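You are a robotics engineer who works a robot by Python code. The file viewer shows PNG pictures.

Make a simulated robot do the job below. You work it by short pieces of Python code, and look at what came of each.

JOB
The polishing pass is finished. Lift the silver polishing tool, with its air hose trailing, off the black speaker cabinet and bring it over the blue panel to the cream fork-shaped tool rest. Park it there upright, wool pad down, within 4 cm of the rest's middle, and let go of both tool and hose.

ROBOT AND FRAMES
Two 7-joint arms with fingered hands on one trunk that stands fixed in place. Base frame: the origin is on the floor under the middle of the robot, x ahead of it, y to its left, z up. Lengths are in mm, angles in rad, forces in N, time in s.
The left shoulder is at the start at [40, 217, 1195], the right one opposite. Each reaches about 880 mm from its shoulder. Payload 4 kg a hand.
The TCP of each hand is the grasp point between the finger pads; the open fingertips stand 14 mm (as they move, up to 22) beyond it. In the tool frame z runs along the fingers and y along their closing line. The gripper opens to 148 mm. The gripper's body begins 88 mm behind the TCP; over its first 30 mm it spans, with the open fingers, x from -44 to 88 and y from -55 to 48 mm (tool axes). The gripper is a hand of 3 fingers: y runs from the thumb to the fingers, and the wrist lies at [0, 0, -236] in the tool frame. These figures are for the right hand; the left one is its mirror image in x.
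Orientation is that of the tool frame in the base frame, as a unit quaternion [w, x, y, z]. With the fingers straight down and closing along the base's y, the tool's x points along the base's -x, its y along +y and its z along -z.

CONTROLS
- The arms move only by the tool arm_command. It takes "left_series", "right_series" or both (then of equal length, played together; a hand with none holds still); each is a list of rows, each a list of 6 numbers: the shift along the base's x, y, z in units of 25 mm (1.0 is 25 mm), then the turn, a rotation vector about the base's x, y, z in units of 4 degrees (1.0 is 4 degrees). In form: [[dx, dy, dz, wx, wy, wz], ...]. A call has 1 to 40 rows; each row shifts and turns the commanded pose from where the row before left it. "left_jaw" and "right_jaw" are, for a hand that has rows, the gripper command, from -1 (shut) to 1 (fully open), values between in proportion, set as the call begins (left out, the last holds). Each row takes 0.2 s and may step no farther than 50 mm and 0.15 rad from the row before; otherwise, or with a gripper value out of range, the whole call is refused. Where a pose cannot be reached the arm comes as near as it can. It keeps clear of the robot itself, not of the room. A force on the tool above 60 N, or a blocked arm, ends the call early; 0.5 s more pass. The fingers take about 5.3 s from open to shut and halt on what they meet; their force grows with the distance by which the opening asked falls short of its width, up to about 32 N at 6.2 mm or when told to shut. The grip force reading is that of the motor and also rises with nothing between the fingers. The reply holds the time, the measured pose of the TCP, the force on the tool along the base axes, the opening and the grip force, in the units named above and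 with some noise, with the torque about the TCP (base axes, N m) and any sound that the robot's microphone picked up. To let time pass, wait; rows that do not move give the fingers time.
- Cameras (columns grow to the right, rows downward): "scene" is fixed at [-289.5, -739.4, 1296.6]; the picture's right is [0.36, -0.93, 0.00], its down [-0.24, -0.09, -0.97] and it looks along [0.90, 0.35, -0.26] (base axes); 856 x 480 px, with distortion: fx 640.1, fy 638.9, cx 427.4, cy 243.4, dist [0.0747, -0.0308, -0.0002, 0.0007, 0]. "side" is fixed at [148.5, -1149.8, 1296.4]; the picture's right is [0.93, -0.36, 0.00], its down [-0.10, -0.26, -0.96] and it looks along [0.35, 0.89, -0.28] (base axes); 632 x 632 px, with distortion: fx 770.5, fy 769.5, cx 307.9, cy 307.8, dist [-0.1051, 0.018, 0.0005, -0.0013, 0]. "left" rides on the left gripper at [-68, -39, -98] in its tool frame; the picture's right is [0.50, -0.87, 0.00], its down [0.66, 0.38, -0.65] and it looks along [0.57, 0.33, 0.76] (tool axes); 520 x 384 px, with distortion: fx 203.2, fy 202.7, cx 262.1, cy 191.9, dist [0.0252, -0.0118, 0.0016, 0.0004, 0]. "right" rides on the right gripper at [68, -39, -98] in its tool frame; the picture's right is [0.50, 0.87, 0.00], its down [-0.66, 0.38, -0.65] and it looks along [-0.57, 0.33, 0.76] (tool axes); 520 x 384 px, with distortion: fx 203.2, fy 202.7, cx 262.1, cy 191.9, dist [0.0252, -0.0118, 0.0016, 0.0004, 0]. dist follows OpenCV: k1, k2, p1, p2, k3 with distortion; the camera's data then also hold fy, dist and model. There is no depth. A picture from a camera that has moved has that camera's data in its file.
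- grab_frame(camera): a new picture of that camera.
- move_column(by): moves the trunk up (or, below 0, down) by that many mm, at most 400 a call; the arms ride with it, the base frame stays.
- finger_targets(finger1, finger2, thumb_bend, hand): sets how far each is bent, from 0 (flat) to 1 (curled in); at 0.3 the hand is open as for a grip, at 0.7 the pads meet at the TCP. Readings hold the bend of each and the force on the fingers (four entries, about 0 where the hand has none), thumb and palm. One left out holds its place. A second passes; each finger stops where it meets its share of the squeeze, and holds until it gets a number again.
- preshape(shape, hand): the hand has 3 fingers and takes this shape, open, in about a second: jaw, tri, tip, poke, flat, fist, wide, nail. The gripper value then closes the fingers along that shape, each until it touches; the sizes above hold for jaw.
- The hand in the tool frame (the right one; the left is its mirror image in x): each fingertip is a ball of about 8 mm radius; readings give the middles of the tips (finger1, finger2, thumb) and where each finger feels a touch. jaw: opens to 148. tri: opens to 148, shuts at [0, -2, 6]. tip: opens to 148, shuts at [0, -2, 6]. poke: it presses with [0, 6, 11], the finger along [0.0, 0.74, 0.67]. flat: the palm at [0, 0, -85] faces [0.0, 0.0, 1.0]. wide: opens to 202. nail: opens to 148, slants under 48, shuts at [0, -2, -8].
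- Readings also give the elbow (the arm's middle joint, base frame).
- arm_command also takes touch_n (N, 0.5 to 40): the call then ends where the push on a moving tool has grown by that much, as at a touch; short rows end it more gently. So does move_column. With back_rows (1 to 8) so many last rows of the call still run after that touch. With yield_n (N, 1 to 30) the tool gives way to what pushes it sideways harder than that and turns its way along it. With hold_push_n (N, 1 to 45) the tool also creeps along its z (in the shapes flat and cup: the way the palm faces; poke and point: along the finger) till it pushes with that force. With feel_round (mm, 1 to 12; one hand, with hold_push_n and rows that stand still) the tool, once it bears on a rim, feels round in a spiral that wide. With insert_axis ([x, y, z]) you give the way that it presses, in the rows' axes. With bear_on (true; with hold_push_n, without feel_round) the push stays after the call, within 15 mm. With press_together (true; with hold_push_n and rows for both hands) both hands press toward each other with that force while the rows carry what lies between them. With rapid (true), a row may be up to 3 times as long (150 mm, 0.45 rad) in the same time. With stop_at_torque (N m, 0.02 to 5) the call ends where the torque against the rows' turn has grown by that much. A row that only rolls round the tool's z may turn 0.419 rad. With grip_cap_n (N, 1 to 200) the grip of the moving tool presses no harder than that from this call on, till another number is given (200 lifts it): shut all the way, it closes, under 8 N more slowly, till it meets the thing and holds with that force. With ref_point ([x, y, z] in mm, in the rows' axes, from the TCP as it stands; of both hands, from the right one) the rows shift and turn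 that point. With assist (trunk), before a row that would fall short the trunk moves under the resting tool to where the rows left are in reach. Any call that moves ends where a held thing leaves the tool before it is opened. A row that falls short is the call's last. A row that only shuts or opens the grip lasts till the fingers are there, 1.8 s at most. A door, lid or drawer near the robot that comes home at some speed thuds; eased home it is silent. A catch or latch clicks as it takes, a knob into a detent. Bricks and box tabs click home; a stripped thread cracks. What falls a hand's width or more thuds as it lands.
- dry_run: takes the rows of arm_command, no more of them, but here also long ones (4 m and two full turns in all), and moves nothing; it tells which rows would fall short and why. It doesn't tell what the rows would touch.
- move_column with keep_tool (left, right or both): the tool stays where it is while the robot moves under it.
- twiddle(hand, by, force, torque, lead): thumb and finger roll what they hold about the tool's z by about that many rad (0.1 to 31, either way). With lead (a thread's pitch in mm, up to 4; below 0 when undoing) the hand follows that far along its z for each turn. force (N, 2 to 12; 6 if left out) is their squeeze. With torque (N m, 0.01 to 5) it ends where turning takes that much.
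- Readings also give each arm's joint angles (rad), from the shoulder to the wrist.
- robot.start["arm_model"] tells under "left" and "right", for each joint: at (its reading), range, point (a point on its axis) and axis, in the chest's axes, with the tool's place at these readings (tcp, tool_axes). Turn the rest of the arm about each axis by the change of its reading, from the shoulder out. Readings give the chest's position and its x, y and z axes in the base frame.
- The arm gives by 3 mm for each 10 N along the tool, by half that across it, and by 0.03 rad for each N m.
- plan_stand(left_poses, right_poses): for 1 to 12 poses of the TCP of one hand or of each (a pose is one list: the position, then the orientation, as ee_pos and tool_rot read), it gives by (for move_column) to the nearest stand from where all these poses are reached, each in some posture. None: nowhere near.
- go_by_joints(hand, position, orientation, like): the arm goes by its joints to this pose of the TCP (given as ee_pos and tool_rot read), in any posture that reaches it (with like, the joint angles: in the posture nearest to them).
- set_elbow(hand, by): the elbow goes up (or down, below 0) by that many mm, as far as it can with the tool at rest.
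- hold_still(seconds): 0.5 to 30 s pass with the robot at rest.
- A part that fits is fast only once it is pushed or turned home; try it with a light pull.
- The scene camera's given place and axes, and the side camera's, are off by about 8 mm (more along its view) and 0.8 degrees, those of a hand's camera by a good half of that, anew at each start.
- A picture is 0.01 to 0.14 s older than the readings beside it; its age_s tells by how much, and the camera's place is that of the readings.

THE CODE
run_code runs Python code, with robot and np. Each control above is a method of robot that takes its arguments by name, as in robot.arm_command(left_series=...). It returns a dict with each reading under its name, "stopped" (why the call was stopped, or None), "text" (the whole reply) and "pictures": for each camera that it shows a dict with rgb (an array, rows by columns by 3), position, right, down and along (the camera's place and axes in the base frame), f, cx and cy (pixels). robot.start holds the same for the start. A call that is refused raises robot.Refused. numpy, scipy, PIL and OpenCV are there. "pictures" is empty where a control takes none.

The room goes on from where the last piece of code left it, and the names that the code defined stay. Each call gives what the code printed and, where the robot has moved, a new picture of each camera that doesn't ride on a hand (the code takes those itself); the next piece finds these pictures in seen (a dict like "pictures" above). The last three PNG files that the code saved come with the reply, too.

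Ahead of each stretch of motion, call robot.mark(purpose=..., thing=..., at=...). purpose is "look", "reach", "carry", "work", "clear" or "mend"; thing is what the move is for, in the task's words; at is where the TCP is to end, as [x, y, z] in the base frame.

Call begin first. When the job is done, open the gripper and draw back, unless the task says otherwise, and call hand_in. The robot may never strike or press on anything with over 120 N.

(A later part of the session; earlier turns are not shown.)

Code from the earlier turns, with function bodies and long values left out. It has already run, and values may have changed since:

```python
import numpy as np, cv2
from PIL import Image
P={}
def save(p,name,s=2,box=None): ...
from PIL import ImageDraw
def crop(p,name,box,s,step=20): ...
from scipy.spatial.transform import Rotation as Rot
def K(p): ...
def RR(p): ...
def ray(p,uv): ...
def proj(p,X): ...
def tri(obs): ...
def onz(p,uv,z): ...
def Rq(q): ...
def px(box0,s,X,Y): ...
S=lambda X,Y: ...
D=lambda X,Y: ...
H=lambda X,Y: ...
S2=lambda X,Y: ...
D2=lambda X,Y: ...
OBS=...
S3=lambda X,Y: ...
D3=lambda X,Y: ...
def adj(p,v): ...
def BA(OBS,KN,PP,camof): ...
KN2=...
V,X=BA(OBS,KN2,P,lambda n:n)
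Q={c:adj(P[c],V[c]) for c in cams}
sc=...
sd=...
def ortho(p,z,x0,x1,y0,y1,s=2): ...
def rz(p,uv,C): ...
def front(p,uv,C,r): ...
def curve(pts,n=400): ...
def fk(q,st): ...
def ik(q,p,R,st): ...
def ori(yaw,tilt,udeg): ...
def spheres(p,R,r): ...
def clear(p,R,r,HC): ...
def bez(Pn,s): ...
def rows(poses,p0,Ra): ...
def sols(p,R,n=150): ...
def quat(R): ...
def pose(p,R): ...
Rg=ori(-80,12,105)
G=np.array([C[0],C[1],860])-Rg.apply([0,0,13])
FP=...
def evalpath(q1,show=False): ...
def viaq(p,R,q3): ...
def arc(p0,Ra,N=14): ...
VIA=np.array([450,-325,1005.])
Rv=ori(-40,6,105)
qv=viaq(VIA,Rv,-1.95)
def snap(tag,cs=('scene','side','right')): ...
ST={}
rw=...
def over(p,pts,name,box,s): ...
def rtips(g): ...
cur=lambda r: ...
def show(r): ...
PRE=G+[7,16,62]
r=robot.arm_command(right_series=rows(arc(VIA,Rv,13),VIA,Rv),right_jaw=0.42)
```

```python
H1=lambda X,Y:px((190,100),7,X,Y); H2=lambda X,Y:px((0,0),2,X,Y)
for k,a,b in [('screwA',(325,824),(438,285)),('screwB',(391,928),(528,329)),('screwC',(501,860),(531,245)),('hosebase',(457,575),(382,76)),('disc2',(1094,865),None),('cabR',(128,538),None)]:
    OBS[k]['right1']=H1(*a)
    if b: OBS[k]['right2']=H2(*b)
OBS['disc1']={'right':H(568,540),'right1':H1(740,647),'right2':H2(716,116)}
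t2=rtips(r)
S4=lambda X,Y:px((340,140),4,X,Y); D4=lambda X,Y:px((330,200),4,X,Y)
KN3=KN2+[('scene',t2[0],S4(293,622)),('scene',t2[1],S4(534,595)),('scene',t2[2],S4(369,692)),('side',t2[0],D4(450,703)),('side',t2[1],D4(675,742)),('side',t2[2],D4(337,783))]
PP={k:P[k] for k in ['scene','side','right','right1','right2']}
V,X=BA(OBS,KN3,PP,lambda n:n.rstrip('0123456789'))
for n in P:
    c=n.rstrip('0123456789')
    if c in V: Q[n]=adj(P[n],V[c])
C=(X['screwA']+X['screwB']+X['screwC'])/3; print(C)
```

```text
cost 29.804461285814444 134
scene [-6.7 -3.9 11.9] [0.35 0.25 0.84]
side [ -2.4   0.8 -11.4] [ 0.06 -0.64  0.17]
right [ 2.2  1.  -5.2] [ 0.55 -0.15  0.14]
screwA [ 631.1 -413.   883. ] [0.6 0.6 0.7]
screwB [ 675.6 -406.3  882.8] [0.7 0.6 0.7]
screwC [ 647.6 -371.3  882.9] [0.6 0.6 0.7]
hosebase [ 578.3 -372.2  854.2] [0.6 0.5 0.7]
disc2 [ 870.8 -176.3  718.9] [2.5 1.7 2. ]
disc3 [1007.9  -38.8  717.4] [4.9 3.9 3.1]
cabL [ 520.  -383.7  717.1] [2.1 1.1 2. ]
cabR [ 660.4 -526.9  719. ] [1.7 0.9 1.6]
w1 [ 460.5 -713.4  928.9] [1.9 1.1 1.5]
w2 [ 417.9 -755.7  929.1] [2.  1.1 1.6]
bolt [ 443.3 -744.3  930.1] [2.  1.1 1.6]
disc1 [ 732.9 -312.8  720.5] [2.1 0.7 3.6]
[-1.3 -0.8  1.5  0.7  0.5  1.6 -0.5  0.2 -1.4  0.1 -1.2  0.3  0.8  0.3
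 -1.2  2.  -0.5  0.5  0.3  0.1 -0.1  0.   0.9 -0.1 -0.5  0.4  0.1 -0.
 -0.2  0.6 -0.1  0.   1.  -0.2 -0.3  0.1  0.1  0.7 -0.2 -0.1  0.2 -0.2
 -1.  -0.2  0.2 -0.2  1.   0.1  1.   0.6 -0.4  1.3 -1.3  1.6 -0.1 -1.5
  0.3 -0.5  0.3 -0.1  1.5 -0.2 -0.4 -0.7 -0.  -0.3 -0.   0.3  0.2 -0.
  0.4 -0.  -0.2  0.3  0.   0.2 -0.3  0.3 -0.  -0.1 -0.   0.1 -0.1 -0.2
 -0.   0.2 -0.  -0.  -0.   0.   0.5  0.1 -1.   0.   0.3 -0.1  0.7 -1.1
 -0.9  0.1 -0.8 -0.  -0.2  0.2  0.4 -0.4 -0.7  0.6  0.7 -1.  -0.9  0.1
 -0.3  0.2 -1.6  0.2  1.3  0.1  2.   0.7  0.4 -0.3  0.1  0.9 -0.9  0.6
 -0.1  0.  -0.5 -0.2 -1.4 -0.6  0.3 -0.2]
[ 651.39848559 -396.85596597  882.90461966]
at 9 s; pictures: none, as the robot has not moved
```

```python
G=np.array([C[0],C[1],859])-Rg.apply([0,0,7]); print(G)
robot.mark(purpose='reach',thing='silver polishing tool',at=[float(v) for v in G])
Gc=G+[-0.7,0.5,0.5]
ps=[(PRE+(Gc-PRE)*s,Rg) for s in [.15,.42,.72,.92,1]]
r=robot.arm_command(right_series=rows(ps,PRE,Rg),right_jaw=0.25); show(r)
print(rtips(r).round(1), np.linalg.norm((rtips(r)-C)[:,:2],axis=1))
if r['stopped'] is None and np.linalg.norm(np.array(r['right_ee_pos'])-G)<4 and np.linalg.norm(r['right_force'])<4:
    r=robot.arm_command(right_series=[[0]*6]*2,right_jaw=-1); show(r)
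    print(rtips(r).round(1), np.linalg.norm((rtips(r)-C)[:,:2],axis=1))
snap('3'); 
SCR=[X[k] for k in ['screwA','screwB','screwC','hosebase']]
over(Q['right3'],SCR,'a.png',(0,0,520,384),2)
over(Q['scene3'],SCR,'b.png',(340,160,560,450),4)
over(Q['side3'],SCR,'c.png',(330,200,600,550),3)
```

```text
[ 651.02180506 -395.45017506  865.84703321]
stopped None
time: 11.5
right_ee_pos: [650.7, -395.1, 867.0]
right_tool_rot: [0.087, 0.639, 0.762, -0.058]
right_force: [0.1, 0.4, 0.0]
right_torque: [0.01, -0.02, 0.02]
right_grip_width: 91.6
right_gripper_force: 0.1
right_shape: jaw
right_bend: [0.45, 0.45, 0.45]
right_finger forces: [0.0, 0.0, 0.1, 0.1, 0.0, 0.0]
right_fingertips: [[46.2, 27.0, 6.3], [-46.3, 27.2, 5.9], [0.3, -53.8, 5.9]]
right_joint angles: [1.499, 0.571, -1.801, 0.848, -2.122, 1.585, 2.817]
right_elbow: [362.1, -390.7, 1164.8]
right joints allow a turn about the tool's z of: [0.175, -5.76]
trunk travel left (down, up): [-366.0, 140.0]
chest position: [5.5, -1.7, 1193.3]
chest axes: [[1.0, 0.0, -0.0052], [0.0, 1.0, 0.0017], [0.0052, -0.0017, 1.0]]
[[ 669.9 -347.1  851.9]
 [ 685.6 -436.1  871.4]
 [ 598.1 -405.5  859.9]] [53.1101479  52.05406437 54.03835313]
stopped None
time: 13.3
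right_ee_pos: [649.0, -395.7, 864.9]
right_tool_rot: [0.084, 0.639, 0.762, -0.057]
right_force: [0.0, -0.5, 0.2]
right_mean force: [-0.12, -0.1, -0.17]
right_torque: [0.12, -0.05, 0.0]
right_grip_width: 63.8
right_gripper_force: 31.8
right_shape: jaw
right_bend: [0.53, 0.52, 0.53]
right_finger forces: [27.3, 28.8, 0.0, 0.0, 30.1, 0.0]
right_fingertips: [[35.2, 20.1, 5.7], [-36.1, 20.7, 5.5], [-0.4, -37.6, 4.6]]
right_touch: [[31.4, 18.9, 5.7], [-32.4, 17.9, 5.2], [-0.3, -32.9, 5.5]]
right_joint angles: [1.497, 0.572, -1.799, 0.848, -2.121, 1.583, 2.817]
right_elbow: [360.6, -390.9, 1160.5]
right joints allow a turn about the tool's z of: [0.175, -5.76]
trunk travel left (down, up): [-366.0, 140.0]
chest position: [5.3, -1.9, 1193.3]
chest axes: [[1.0, -0.0001, -0.005], [0.0001, 1.0, 0.0018], [0.005, -0.0018, 1.0]]
[[ 663.2 -359.3  852.7]
 [ 675.8 -428.   867.2]
 [ 612.3 -403.6  859.7]] [39.35608534 39.50723194 39.6592557 ]
at 13 s; pictures: scene, side, a.png, b.png, c.png
```

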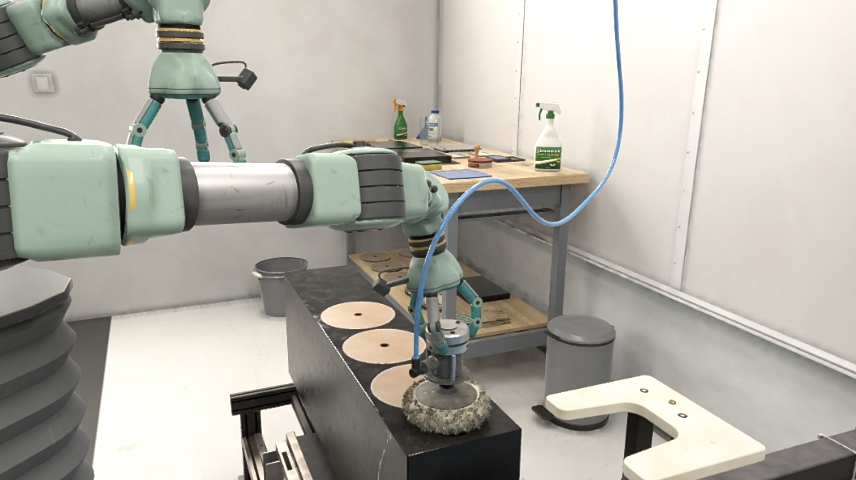

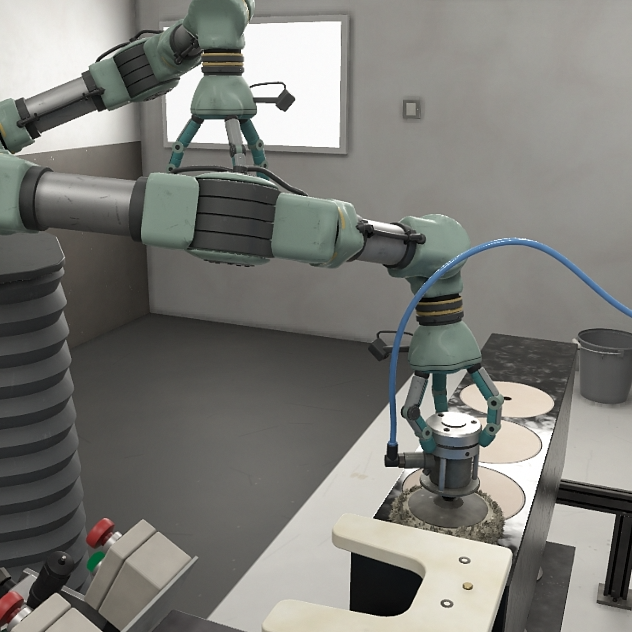

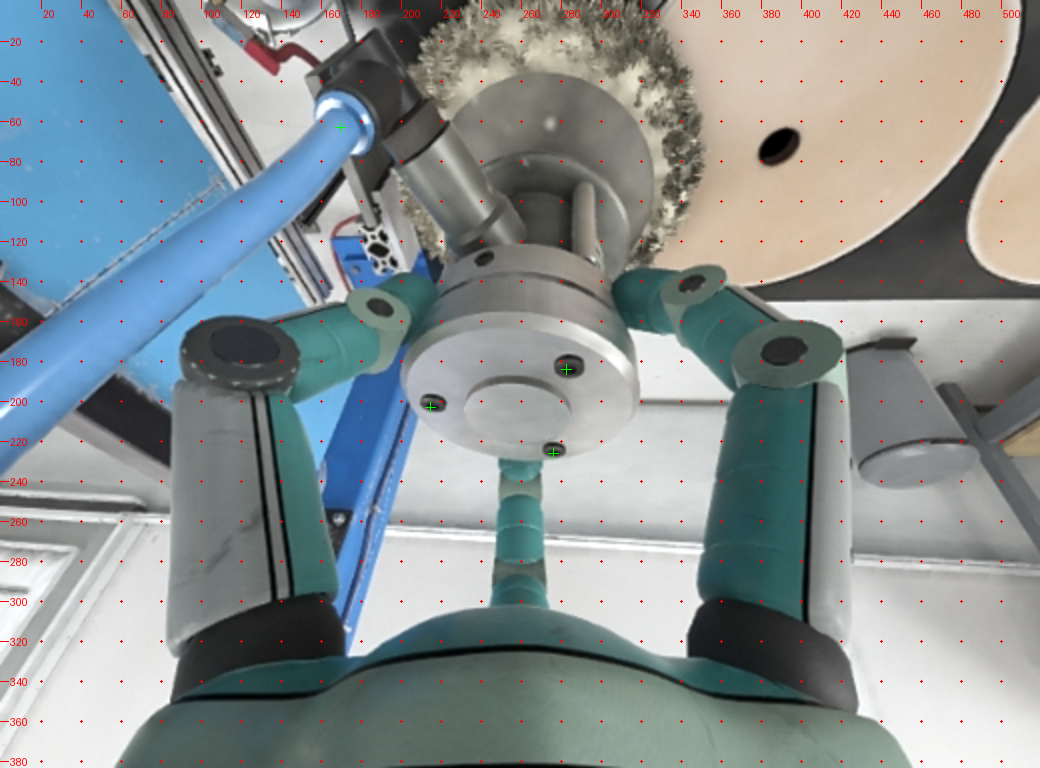

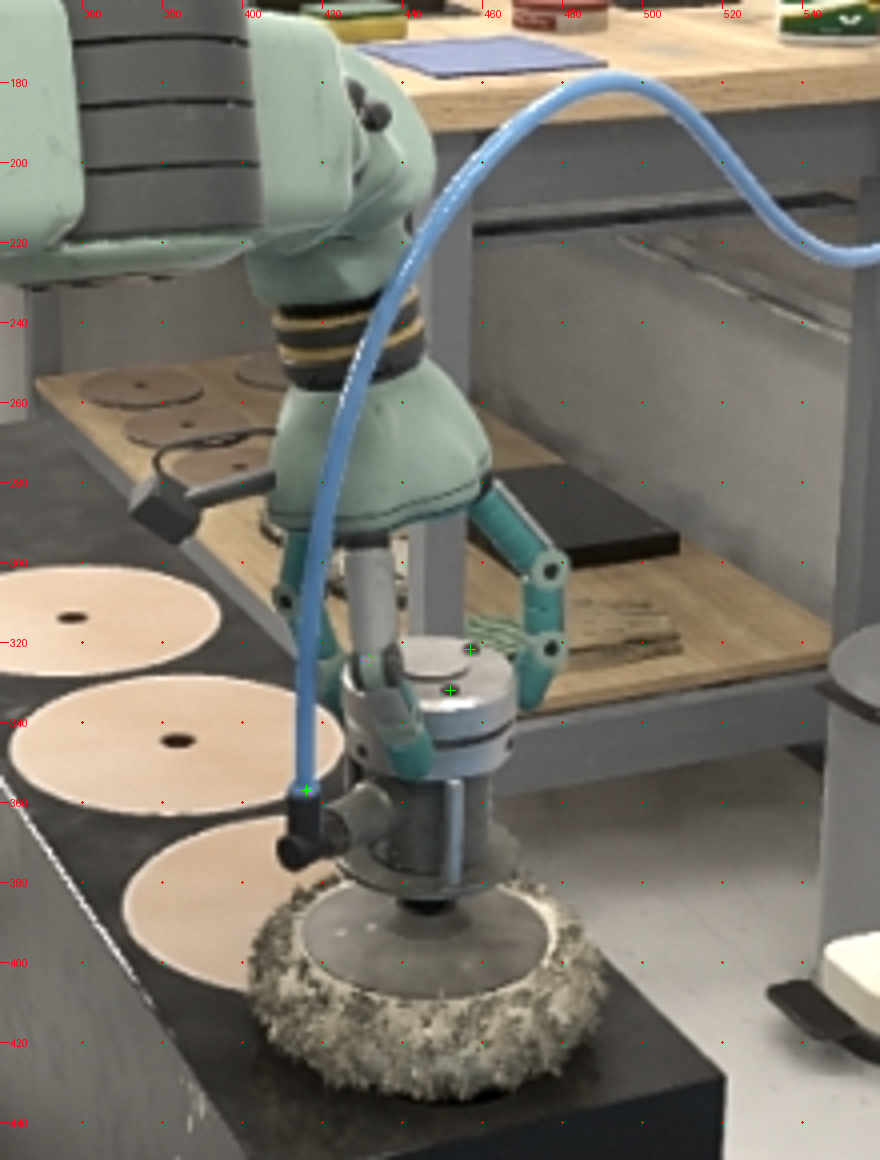

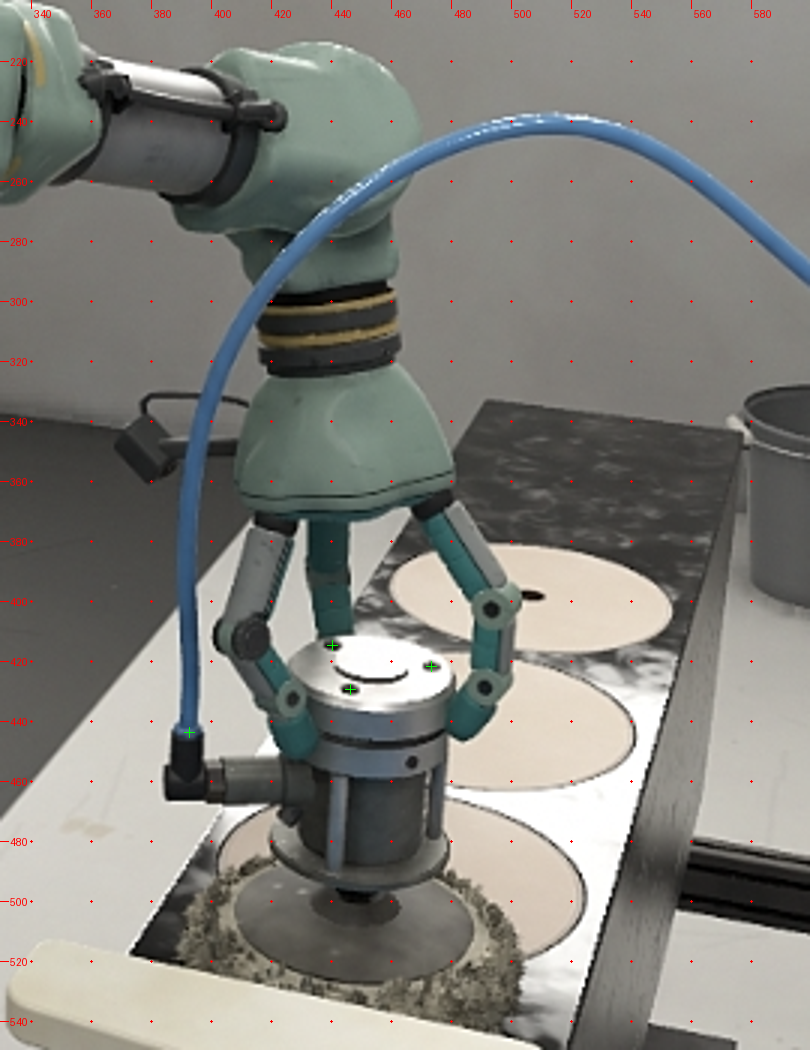

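```python
zf=928.5
A=np.array([onz(Q['scene'],S2(*p),zf) for p in sc]+[onz(Q['side'],D2(*p),zf) for p in sd])[:,:2]
e1=np.array([1,-1])/2**.5;e2=np.array([1,1])/2**.5
a=A@e1;b=A@e2;M=e1*(a.min()+a.max())/2+e2*(b.min()+b.max())/2;print('middle',M,np.ptp(a),np.ptp(b))
pG,RG=cur(r); ref3=P['right3']['rgb'].copy()
PADt=RG.inv().apply(np.array([C[0],C[1],719])-pG); UPt=RG.inv().apply([0,0,1])
YAW=70
Rp=Rot.from_euler('z',YAW,degrees=True)*Rg
TG=np.r_[M+e1*6,zf]
Gp=TG-Rp.apply(PADt);print(Gp)
L1=Gc+[-2,0,70]
lift=[(Gc+(L1-Gc)*s,Rg) for s in [.06,.2,.42,.7,1]]
OV=Gp+[0,0,38]
def carry(N=20):
    o=[]
    for i in range(1,N+1):
        s=i/N; s=0.25*s+0.75*s*s*(3-2*s)
        o.append((bez([L1,L1+[-15,-10,170],OV+[115,150,30],OV],s),Rot.from_euler('z',YAW*s,degrees=True)*Rg))
    return o
for p,R in carry():
    pad=p+R.apply(PADt);print(pad.round(0),round(np.min(np.linalg.norm(FP[:,:2]-pad[:2],axis=1))-77))
d=robot.dry_run(right_series=rows(lift+carry()+[(Gp,Rp)],Gc,Rg));print(d['text'])
robot.mark(purpose='carry',thing='silver polishing tool',at=[float(v) for v in Gp])
if 'every row' in d['text']:
    r=robot.arm_command(right_series=rows(lift,Gc,Rg)); show(r)
    snap('4'); Image.fromarray(np.hstack([ref3,P['right4']['rgb']])).resize((1560,576)).save('a.png')
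```

```text
middle [ 393.63844635 -721.83748692] 156.89755109069517 172.56944126008895
[ 395.13650538 -727.43869995 1074.39215381]
[ 650. -398.  799.] 247
[ 648. -399.  813.] 244
[ 645. -403.  830.] 240
[ 640. -408.  849.] 232
[ 633. -417.  870.] 222
[ 624. -428.  890.] 207
[ 612. -444.  909.] 187
[ 597. -462.  926.] 164
[ 581. -484.  941.] 136
[ 562. -509.  953.] 106
[ 542. -536.  963.] 73
[ 521. -564.  970.] 38
[ 500. -592.  974.] 4
[ 480. -619.  976.] -30
[ 460. -645.  976.] -61
[ 442. -668.  975.] -63
[ 427. -689.  973.] -65
[ 414. -705.  970.] -64
[ 404. -718.  968.] -72
[ 398. -726.  966.] -66
every row is in reach
right fingertips at the last pose, as now bent (base frame): [[366.0, -702.0, 1062.0], [435.0, -713.0, 1077.0], [390.0, -764.0, 1068.0]]
stopped None
time: 14.9
right_ee_pos: [650.0, -395.5, 936.8]
right_tool_rot: [0.086, 0.639, 0.762, -0.059]
right_force: [0.3, 0.2, -10.3]
right_torque: [0.01, 0.0, -0.05]
right_grip_width: 63.7
right_gripper_force: 32.1
right_shape: jaw
right_bend: [0.53, 0.52, 0.53]
right_finger forces: [27.3, 29.6, 0.1, 0.1, 29.0, 0.1]
right_fingertips: [[35.2, 20.1, 5.7], [-36.1, 20.7, 5.5], [-0.4, -37.6, 4.6]]
right_touch: [[29.3, 19.7, 5.9], [-32.3, 19.2, 5.2], [-0.3, -32.9, 3.9]]
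right_joint angles: [1.637, 0.606, -1.833, 0.934, -2.131, 1.716, 2.779]
right_elbow: [356.8, -400.7, 1205.8]
right joints allow a turn about the tool's z of: [0.349, -5.76]
trunk travel left (down, up): [-366.0, 140.0]
chest position: [7.8, -2.5, 1192.8]
chest axes: [[1.0, 0.0, -0.0064], [0.0, 1.0, 0.0024], [0.0064, -0.0024, 1.0]]
at 15 s; pictures: scene, side, a.png
```

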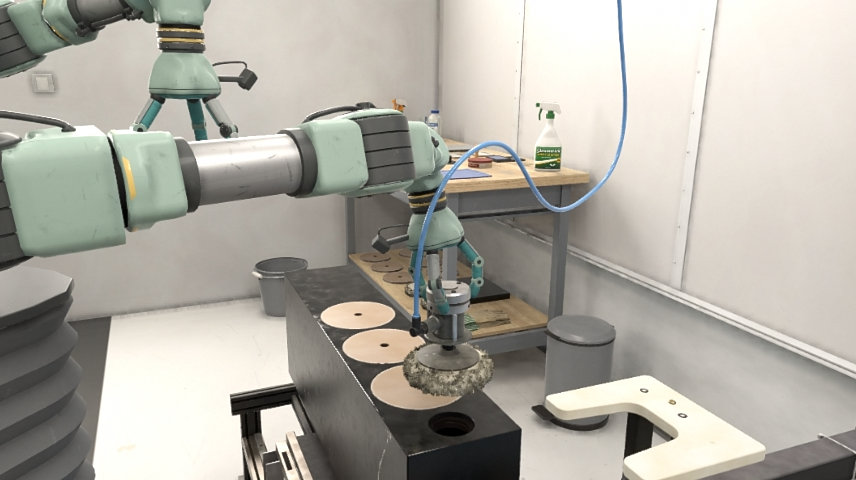

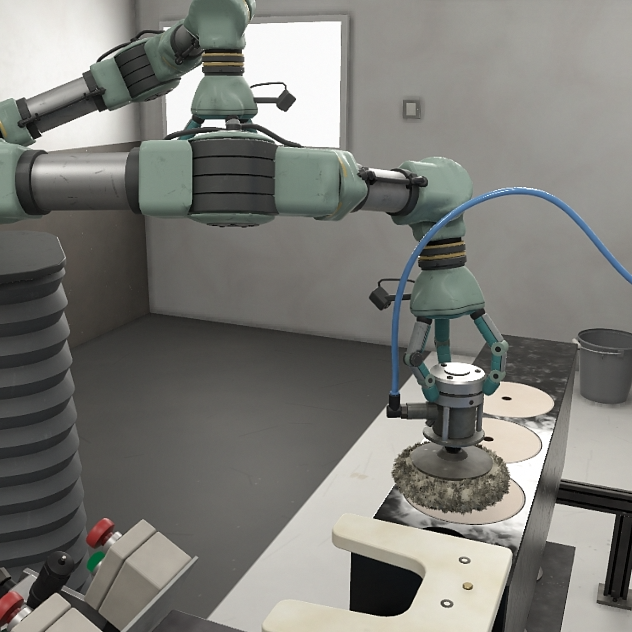

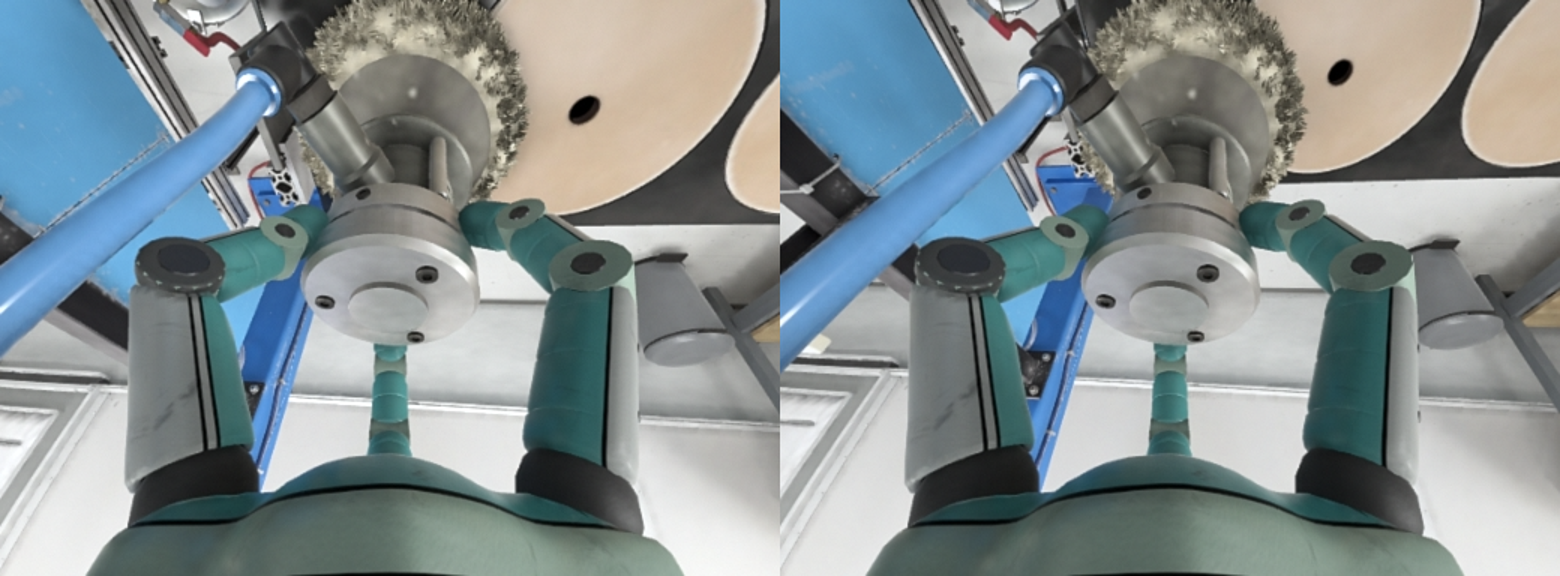

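```python
r=robot.arm_command(right_series=rows(carry(),L1,Rg)); show(r)
snap('5')
p,R=cur(r);print('pad',p+R.apply(PADt),'up',R.apply(UPt),'target',TG)
save(P['right5'],'a.png',2)
ring=lambda c,rr:[c+rr*np.array([np.cos(t),np.sin(t),0]) for t in np.linspace(0,2*np.pi,16,endpoint=False)]
pad=p+R.apply(PADt)
over(Q['scene5'],ring(pad+[0,0,25],76)+ring(TG,60),'b.png',(500,100,856,480),3)
over(Q['side5'],ring(pad+[0,0,25],76)+ring(TG,60),'c.png',(220,230,600,632),3)
```

```text
stopped None
time: 20.0
right_ee_pos: [395.1, -727.6, 1111.1]
right_tool_rot: [0.103, 0.087, 0.991, 0.002]
right_force: [-0.4, 0.6, -10.2]
right_torque: [-0.01, 0.04, 0.0]
right_grip_width: 63.5
right_gripper_force: 31.8
right_shape: jaw
right_bend: [0.53, 0.52, 0.53]
right_finger forces: [27.8, 30.6, 0.0, 0.0, 27.8, 0.1]
right_fingertips: [[33.6, 21.1, 4.9], [-36.1, 20.7, 5.5], [-0.4, -37.6, 4.6]]
right_touch: [[30.5, 19.2, 5.6], [-32.1, 18.2, 4.9], [0.2, -33.1, 3.9]]
right_joint angles: [2.457, 1.346, -2.201, 0.92, -2.192, 2.061, 0.578]
right_elbow: [116.0, -566.0, 1266.6]
right joints allow a turn about the tool's z of: [2.443, -3.491]
trunk travel left (down, up): [-366.0, 140.0]
chest position: [5.5, -4.7, 1194.4]
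chest axes: [[1.0, 0.0, -0.0047], [0.0, 1.0, 0.0046], [0.0047, -0.0046, 1.0]]
pad [ 397.44564771 -725.61531867  965.20806065] up [-2.99551104e-03 -8.79331160e-04  9.99995127e-01] target [ 397.88108704 -726.08012761  928.5       ]
at 20 s; pictures: scene, side, a.png, b.png, c.png
```

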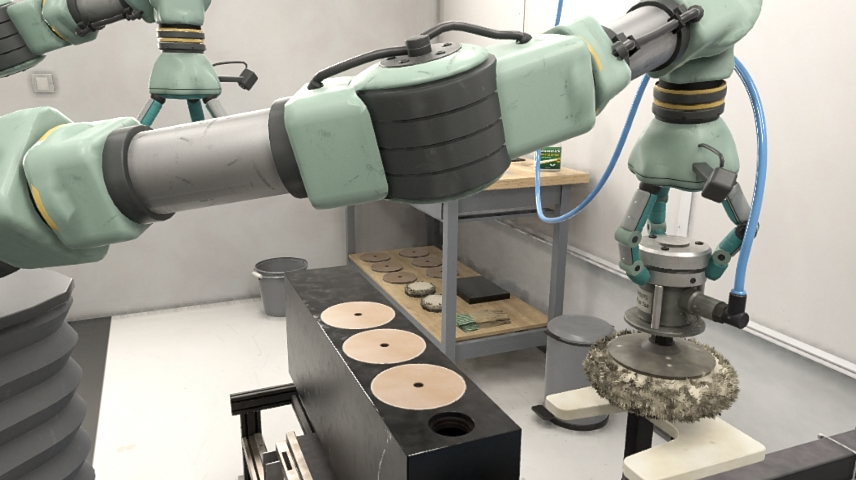

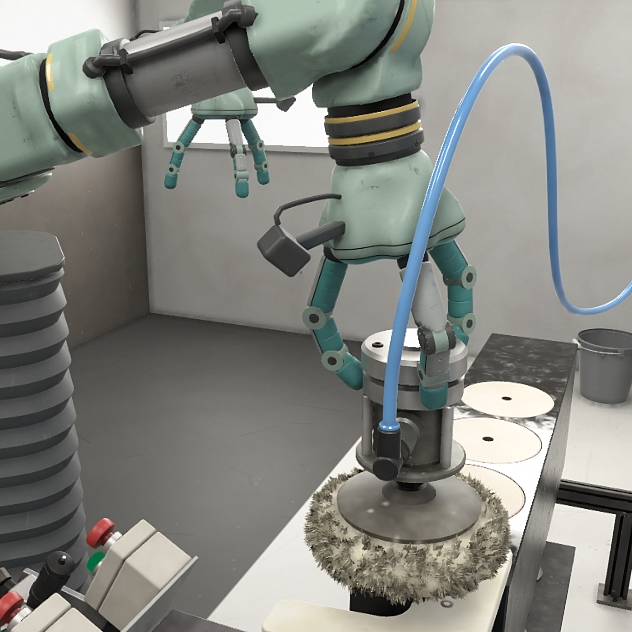

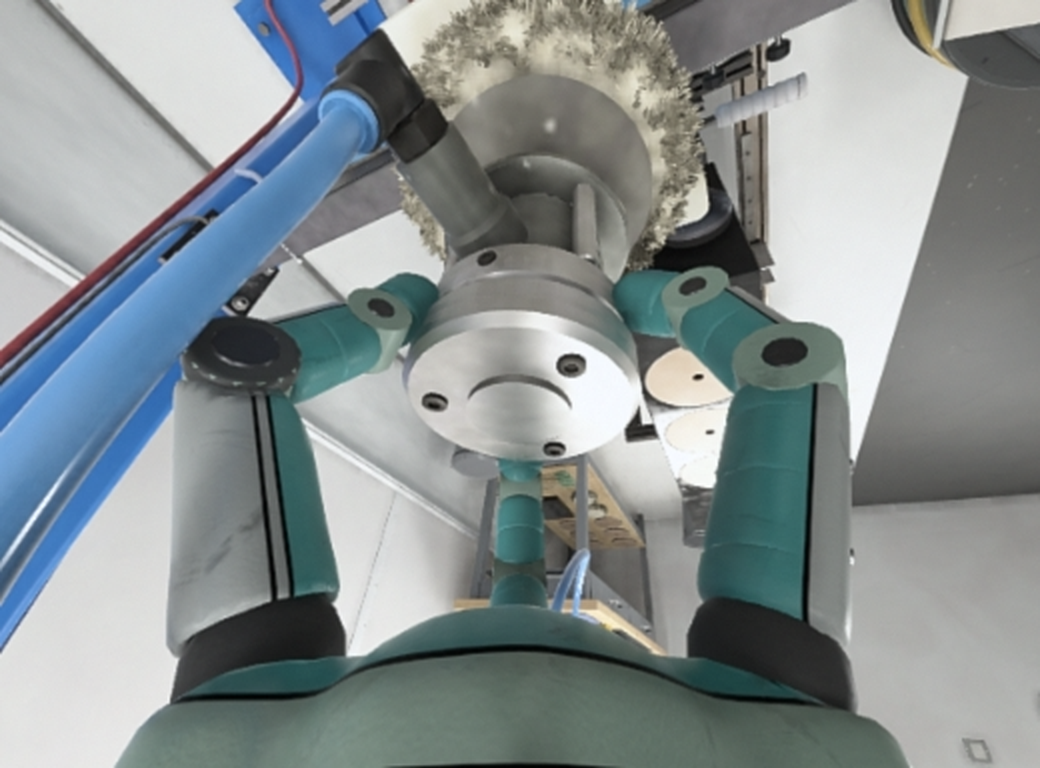

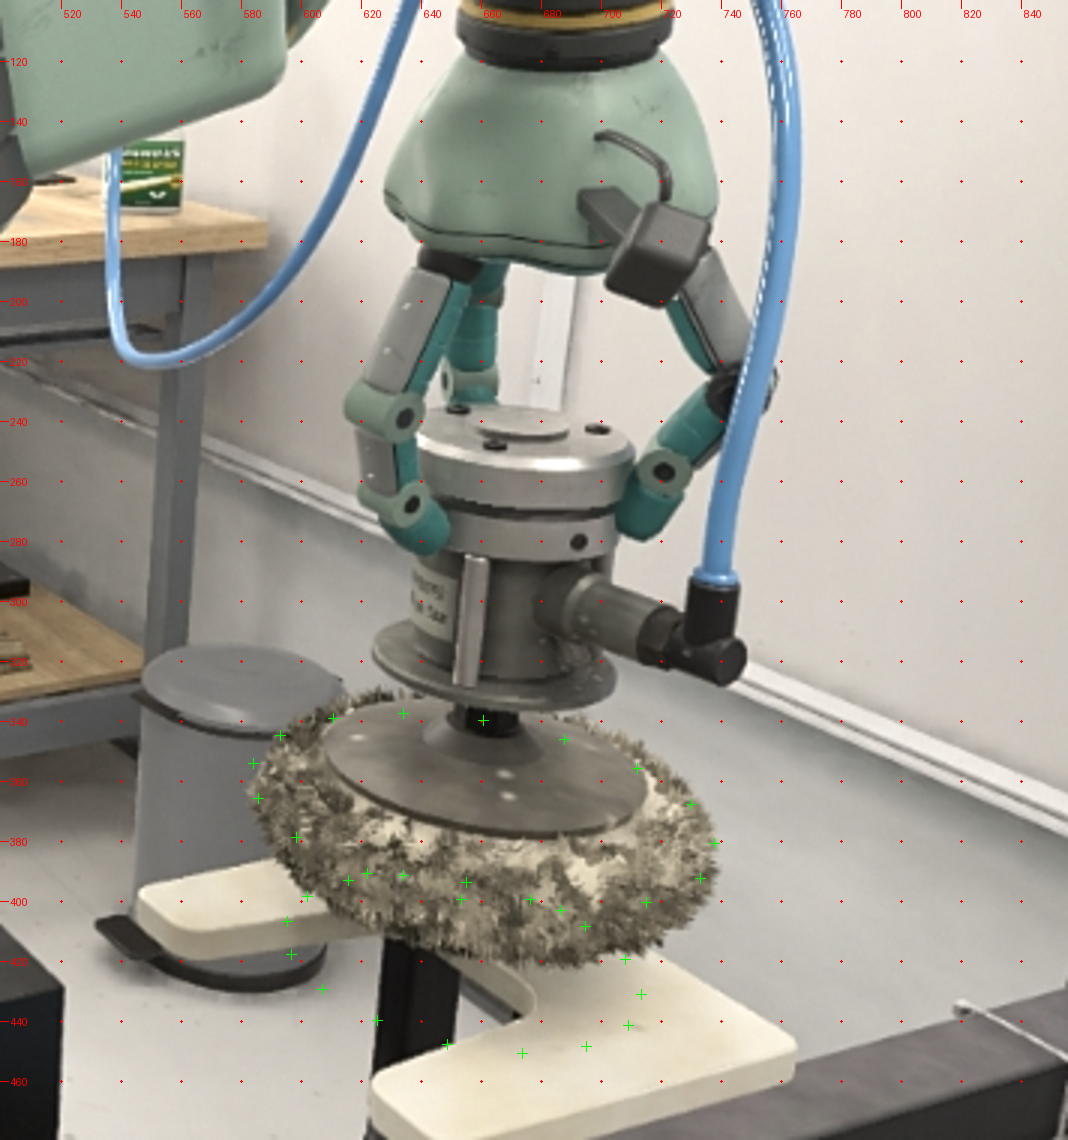

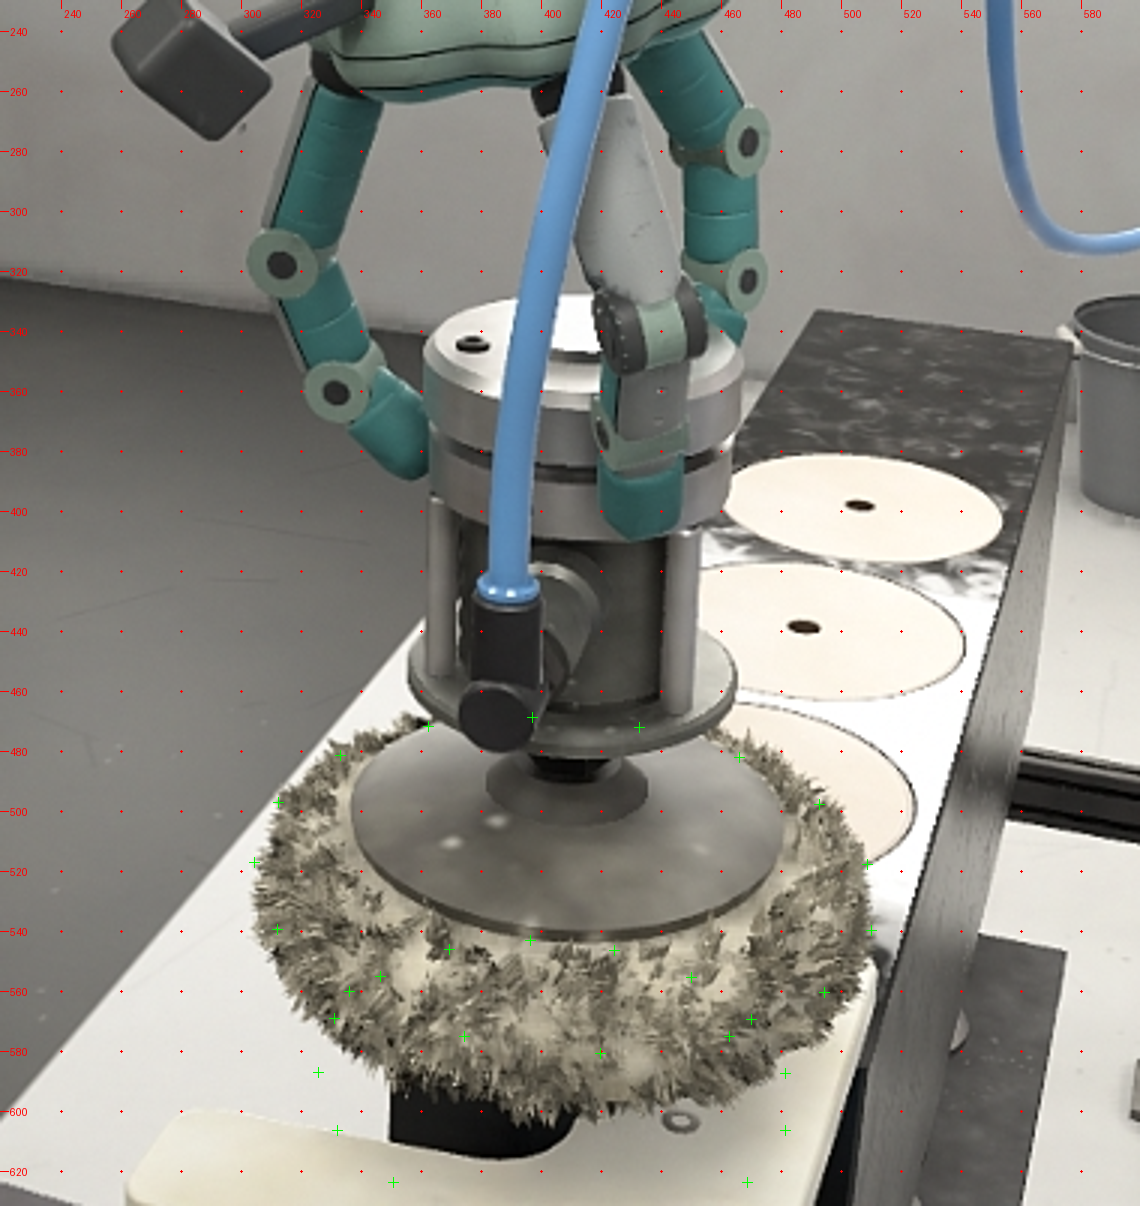

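```python
dz=[4,5,5,5,5,4,3,2,1.5,1.5,1,1,1,1,1,1,1,1,1]
r=robot.arm_command(right_series=[[0,0,-d/25,0,0,0] for d in dz],touch_n=8); show(r)
p,R=cur(r);print('pad',p+R.apply(PADt),'up',R.apply(UPt))
```

```text
stopped stopped in row 16 (right hand): the force on the tool changed by as much as was asked; the commanded pose now lies on the row's line, as far along as the tool got
time: 23.6
right_ee_pos: [396.0, -726.8, 1076.8]
right_tool_rot: [0.103, 0.086, 0.991, 0.001]
right_force: [1.1, -0.7, -5.6]
right_torque: [0.01, -0.02, 0.03]
right_grip_width: 63.6
right_gripper_force: 32.0
right_shape: jaw
right_bend: [0.53, 0.52, 0.54]
right_finger forces: [28.2, 32.2, 0.0, 0.0, 27.3, 0.0]
right_fingertips: [[33.6, 21.1, 4.9], [-36.1, 20.7, 5.5], [-0.4, -37.6, 4.6]]
right_touch: [[30.3, 20.5, 6.1], [-33.1, 19.2, 6.1], [-0.3, -32.5, 4.4]]
right_joint angles: [2.379, 1.398, -2.166, 0.981, -2.152, 1.97, 0.651]
right_elbow: [113.9, -571.5, 1245.3]
right joints allow a turn about the tool's z of: [2.269, -3.665]
trunk travel left (down, up): [-366.0, 140.0]
chest position: [5.4, -4.2, 1194.4]
chest axes: [[1.0, 0.0, -0.0047], [0.0, 1.0, 0.0041], [0.0047, -0.0041, 1.0]]
stopped in row 16 (right hand): the force on the tool changed by as much as was asked; the commanded pose now lies on the row's line, as far along as the tool got
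pad [ 398.31760553 -725.13033926  930.90366719] up [-0.00282592  0.00130311  0.99999516]
at 24 s; pictures: scene, side
```

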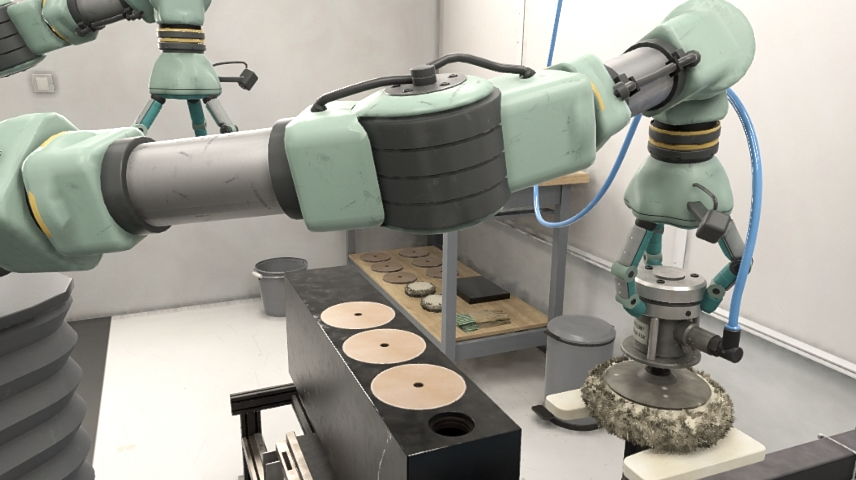

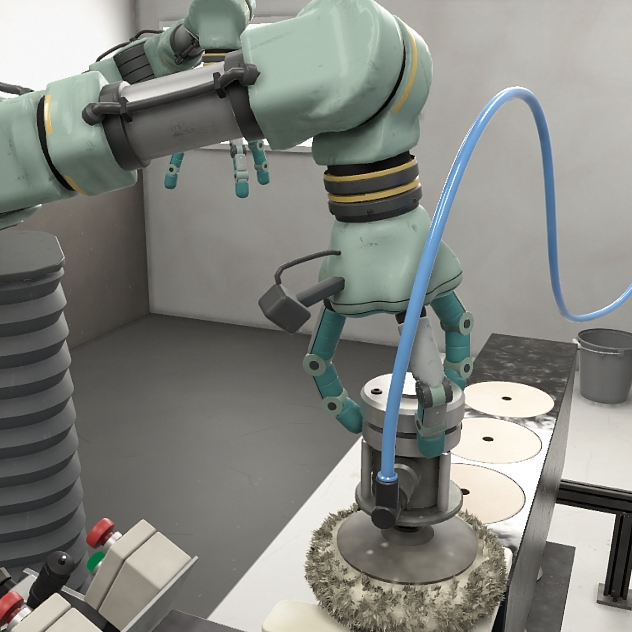

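```python
snap('6')
hs2=curve([(733,328),(738,295),(747,262),(754,230),(757,195),(756,160),(749,125),(738,102),(728,92)])
hd2=curve([(387,478),(390,430),(398,375),(411,320),(426,265),(443,205),(463,155),(485,115),(505,95)],14)
H6=[]
for uv in hd2:
    b=min((tri([(Q['side'],uv),(Q['scene'],u2)]) for u2 in hs2[::2]),key=lambda t:np.abs(t[1]).sum());H6.append(b[0]);print(b[0].round(0),np.abs(b[1]).sum())
H6=curve(H6,100)
p,R=cur(r);pr=p+[0,0,-1.5]
END=np.array([365,-560,1160.])
def out():
    o=[(pr+d,R) for d in ([0,0.5,5],[0,2,16],[0,4,31],[0,9,47])]
    a=o[-1][0]
    for s in [.14,.32,.52,.72,.88,.97,1]: o.append((bez([a,a+[0,20,40],END],s),R))
    return o
for pp,RR_ in [(pr,R)]+out(): print(pp.round(0),clear(pp,RR_,58,H6))
print(robot.dry_run(right_series=rows(out(),p,R))['text'])
```

```text
[ 346. -786. 1065.] 0.0
[ 346. -786. 1087.] 0.7
[ 347. -787. 1108.] 0.30000000000000004
[ 348. -789. 1128.] 0.0
[ 350. -791. 1148.] 0.5
[ 354. -792. 1166.] 0.5
[ 359. -791. 1183.] 0.0
[ 364. -789. 1200.] 0.2
[ 370. -787. 1217.] 0.2
[ 378. -783. 1233.] 0.0
[ 388. -777. 1249.] 0.4
[ 401. -769. 1264.] 0.2
[ 418. -758. 1277.] 7.3999999999999995
[ 432. -759. 1284.] 28.799999999999997
[ 396. -727. 1075.] [(14, 'body-105'), (15, 'body-130'), (16, 'th')]
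[ 396. -726. 1080.] [(13, 'body-105'), (15, 'body-130'), (16, 'th')]
[ 396. -725. 1091.] [(13, 'body-105'), (14, 'body-130'), (16, 'th')]
[ 396. -723. 1106.] [(12, 'body-105'), (13, 'body-130'), (14, 'th')]
[ 396. -718. 1122.] [(12, 'body-105'), (15, 'body-130'), (15, 'th')]
[ 395. -710. 1133.] [(17, 'body-105'), (19, 'th'), (21, 'body-130')]
[ 393. -693. 1144.] [(31, 'body-105'), (31, 'th'), (35, 'body-130')]
[ 388. -665. 1152.] [(55, 'body-105'), (56, 'th'), (62, 'body-130')]
[ 380. -628. 1158.] [(91, 'body-105'), (91, 'th'), (99, 'body-130')]
[ 372. -591. 1160.] [(127, 'th'), (128, 'body-105'), (136, 'body-130')]
[ 367. -568. 1160.] [(150, 'th'), (151, 'body-105'), (159, 'body-130')]
[ 365. -560. 1160.] [(158, 'th'), (160, 'body-105'), (168, 'body-130')]
every row is in reach
right fingertips at the last pose, as now bent (base frame): [[336.0, -534.0, 1147.0], [404.0, -546.0, 1162.0], [359.0, -597.0, 1153.0]]
at 24 s; pictures: scene, side
```

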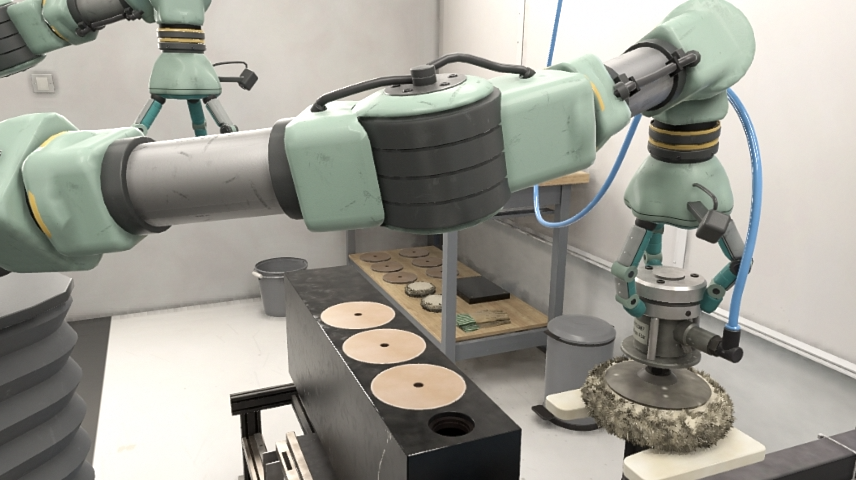

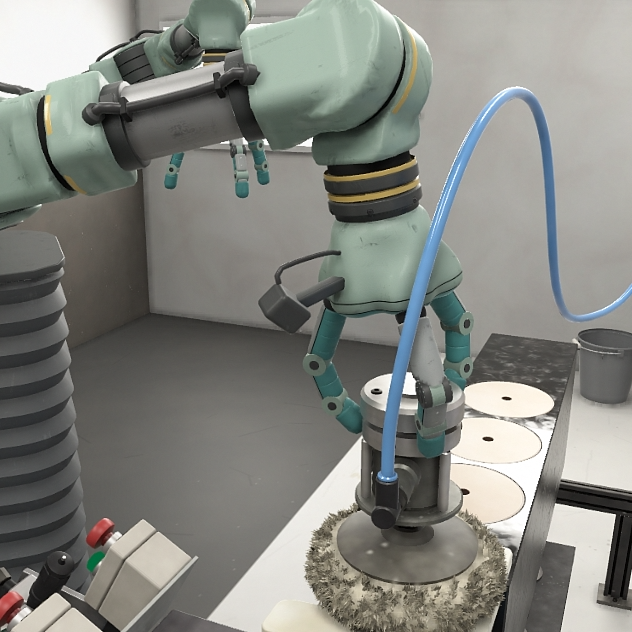

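```python
r=robot.arm_command(right_series=[[0,0,-1.5/25,0,0,0]]); print(r['right_force'],r['right_torque'],r['right_ee_pos'])
if r['right_force'][2]>-4 and np.linalg.norm(r['right_torque'])<0.35:
    robot.mark(purpose='clear',thing='silver polishing tool',at=[float(v) for v in END])
    r=robot.arm_command(right_series=[[0]*6],right_jaw=0.36); show(r)
    snap('7'); save(P['right7'],'a.png',2)
```

```text
[1.5, -1.2, -5.1] [-0.02, 0.04, 0.01] [396.4, -726.4, 1076.3]
at 24 s; pictures: scene, side
```

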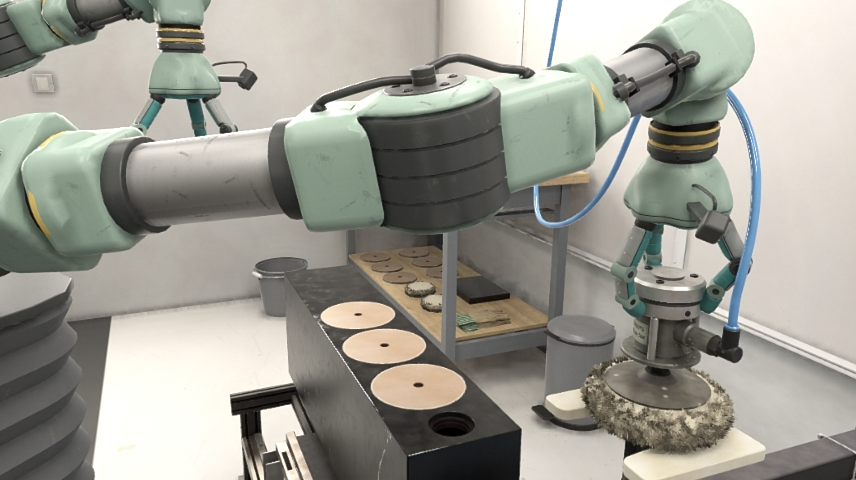

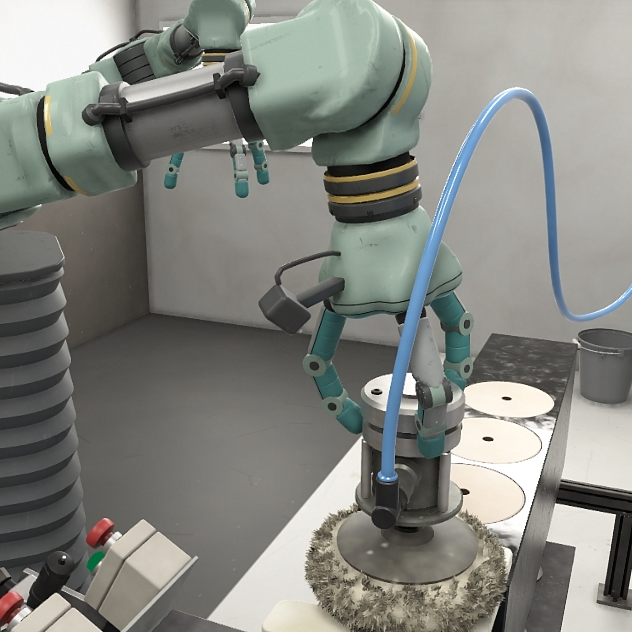

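```python
r=robot.arm_command(right_series=[[0,0,-1.25/25,0,0,0]]*2); print(r['right_force'],r['right_torque'],r['right_ee_pos'])
p,R=cur(r);print('pad',p+R.apply(PADt),'up',R.apply(UPt))
if r['right_force'][2]>-3 and np.linalg.norm(r['right_torque'])<0.4:
    robot.mark(purpose='clear',thing='silver polishing tool',at=[float(v) for v in END])
    r=robot.arm_command(right_series=[[0]*6],right_jaw=0.36); show(r)
    snap('7'); save(P['right7'],'a.png',2)
```

```text
[2.4, -0.7, -1.9] [-0.05, 0.03, 0.04] [395.2, -727.2, 1074.6]
pad [ 397.49282732 -725.81995914  928.70024873] up [-0.00265346  0.00328549  0.99999108]
stopped None
time: 28.4
right_ee_pos: [395.6, -727.5, 1076.6]
right_tool_rot: [0.104, 0.086, 0.991, 0.002]
right_force: [0.2, -0.8, 0.6]
right_mean force: [0.31, -0.1, -1.48]
right_torque: [-0.01, -0.04, 0.03]
right_grip_width: 98.3
right_gripper_force: 0.1
right_shape: jaw
right_bend: [0.43, 0.43, 0.44]
right_finger forces: [0.0, 0.0, 0.0, 0.0, 0.0, 0.1]
right_fingertips: [[50.5, 29.1, 6.8], [-51.2, 29.8, 6.4], [0.6, -57.5, 5.5]]
right_joint angles: [2.363, 1.391, -2.159, 0.962, -2.142, 1.965, 0.642]
right_elbow: [117.5, -570.4, 1249.5]
right joints allow a turn about the tool's z of: [2.443, -3.665]
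trunk travel left (down, up): [-366.0, 140.0]
chest position: [5.4, -4.0, 1194.2]
chest axes: [[1.0, 0.0, -0.0038], [0.0, 1.0, 0.003], [0.0038, -0.003, 1.0]]
at 28 s; pictures: scene, side, a.png
```

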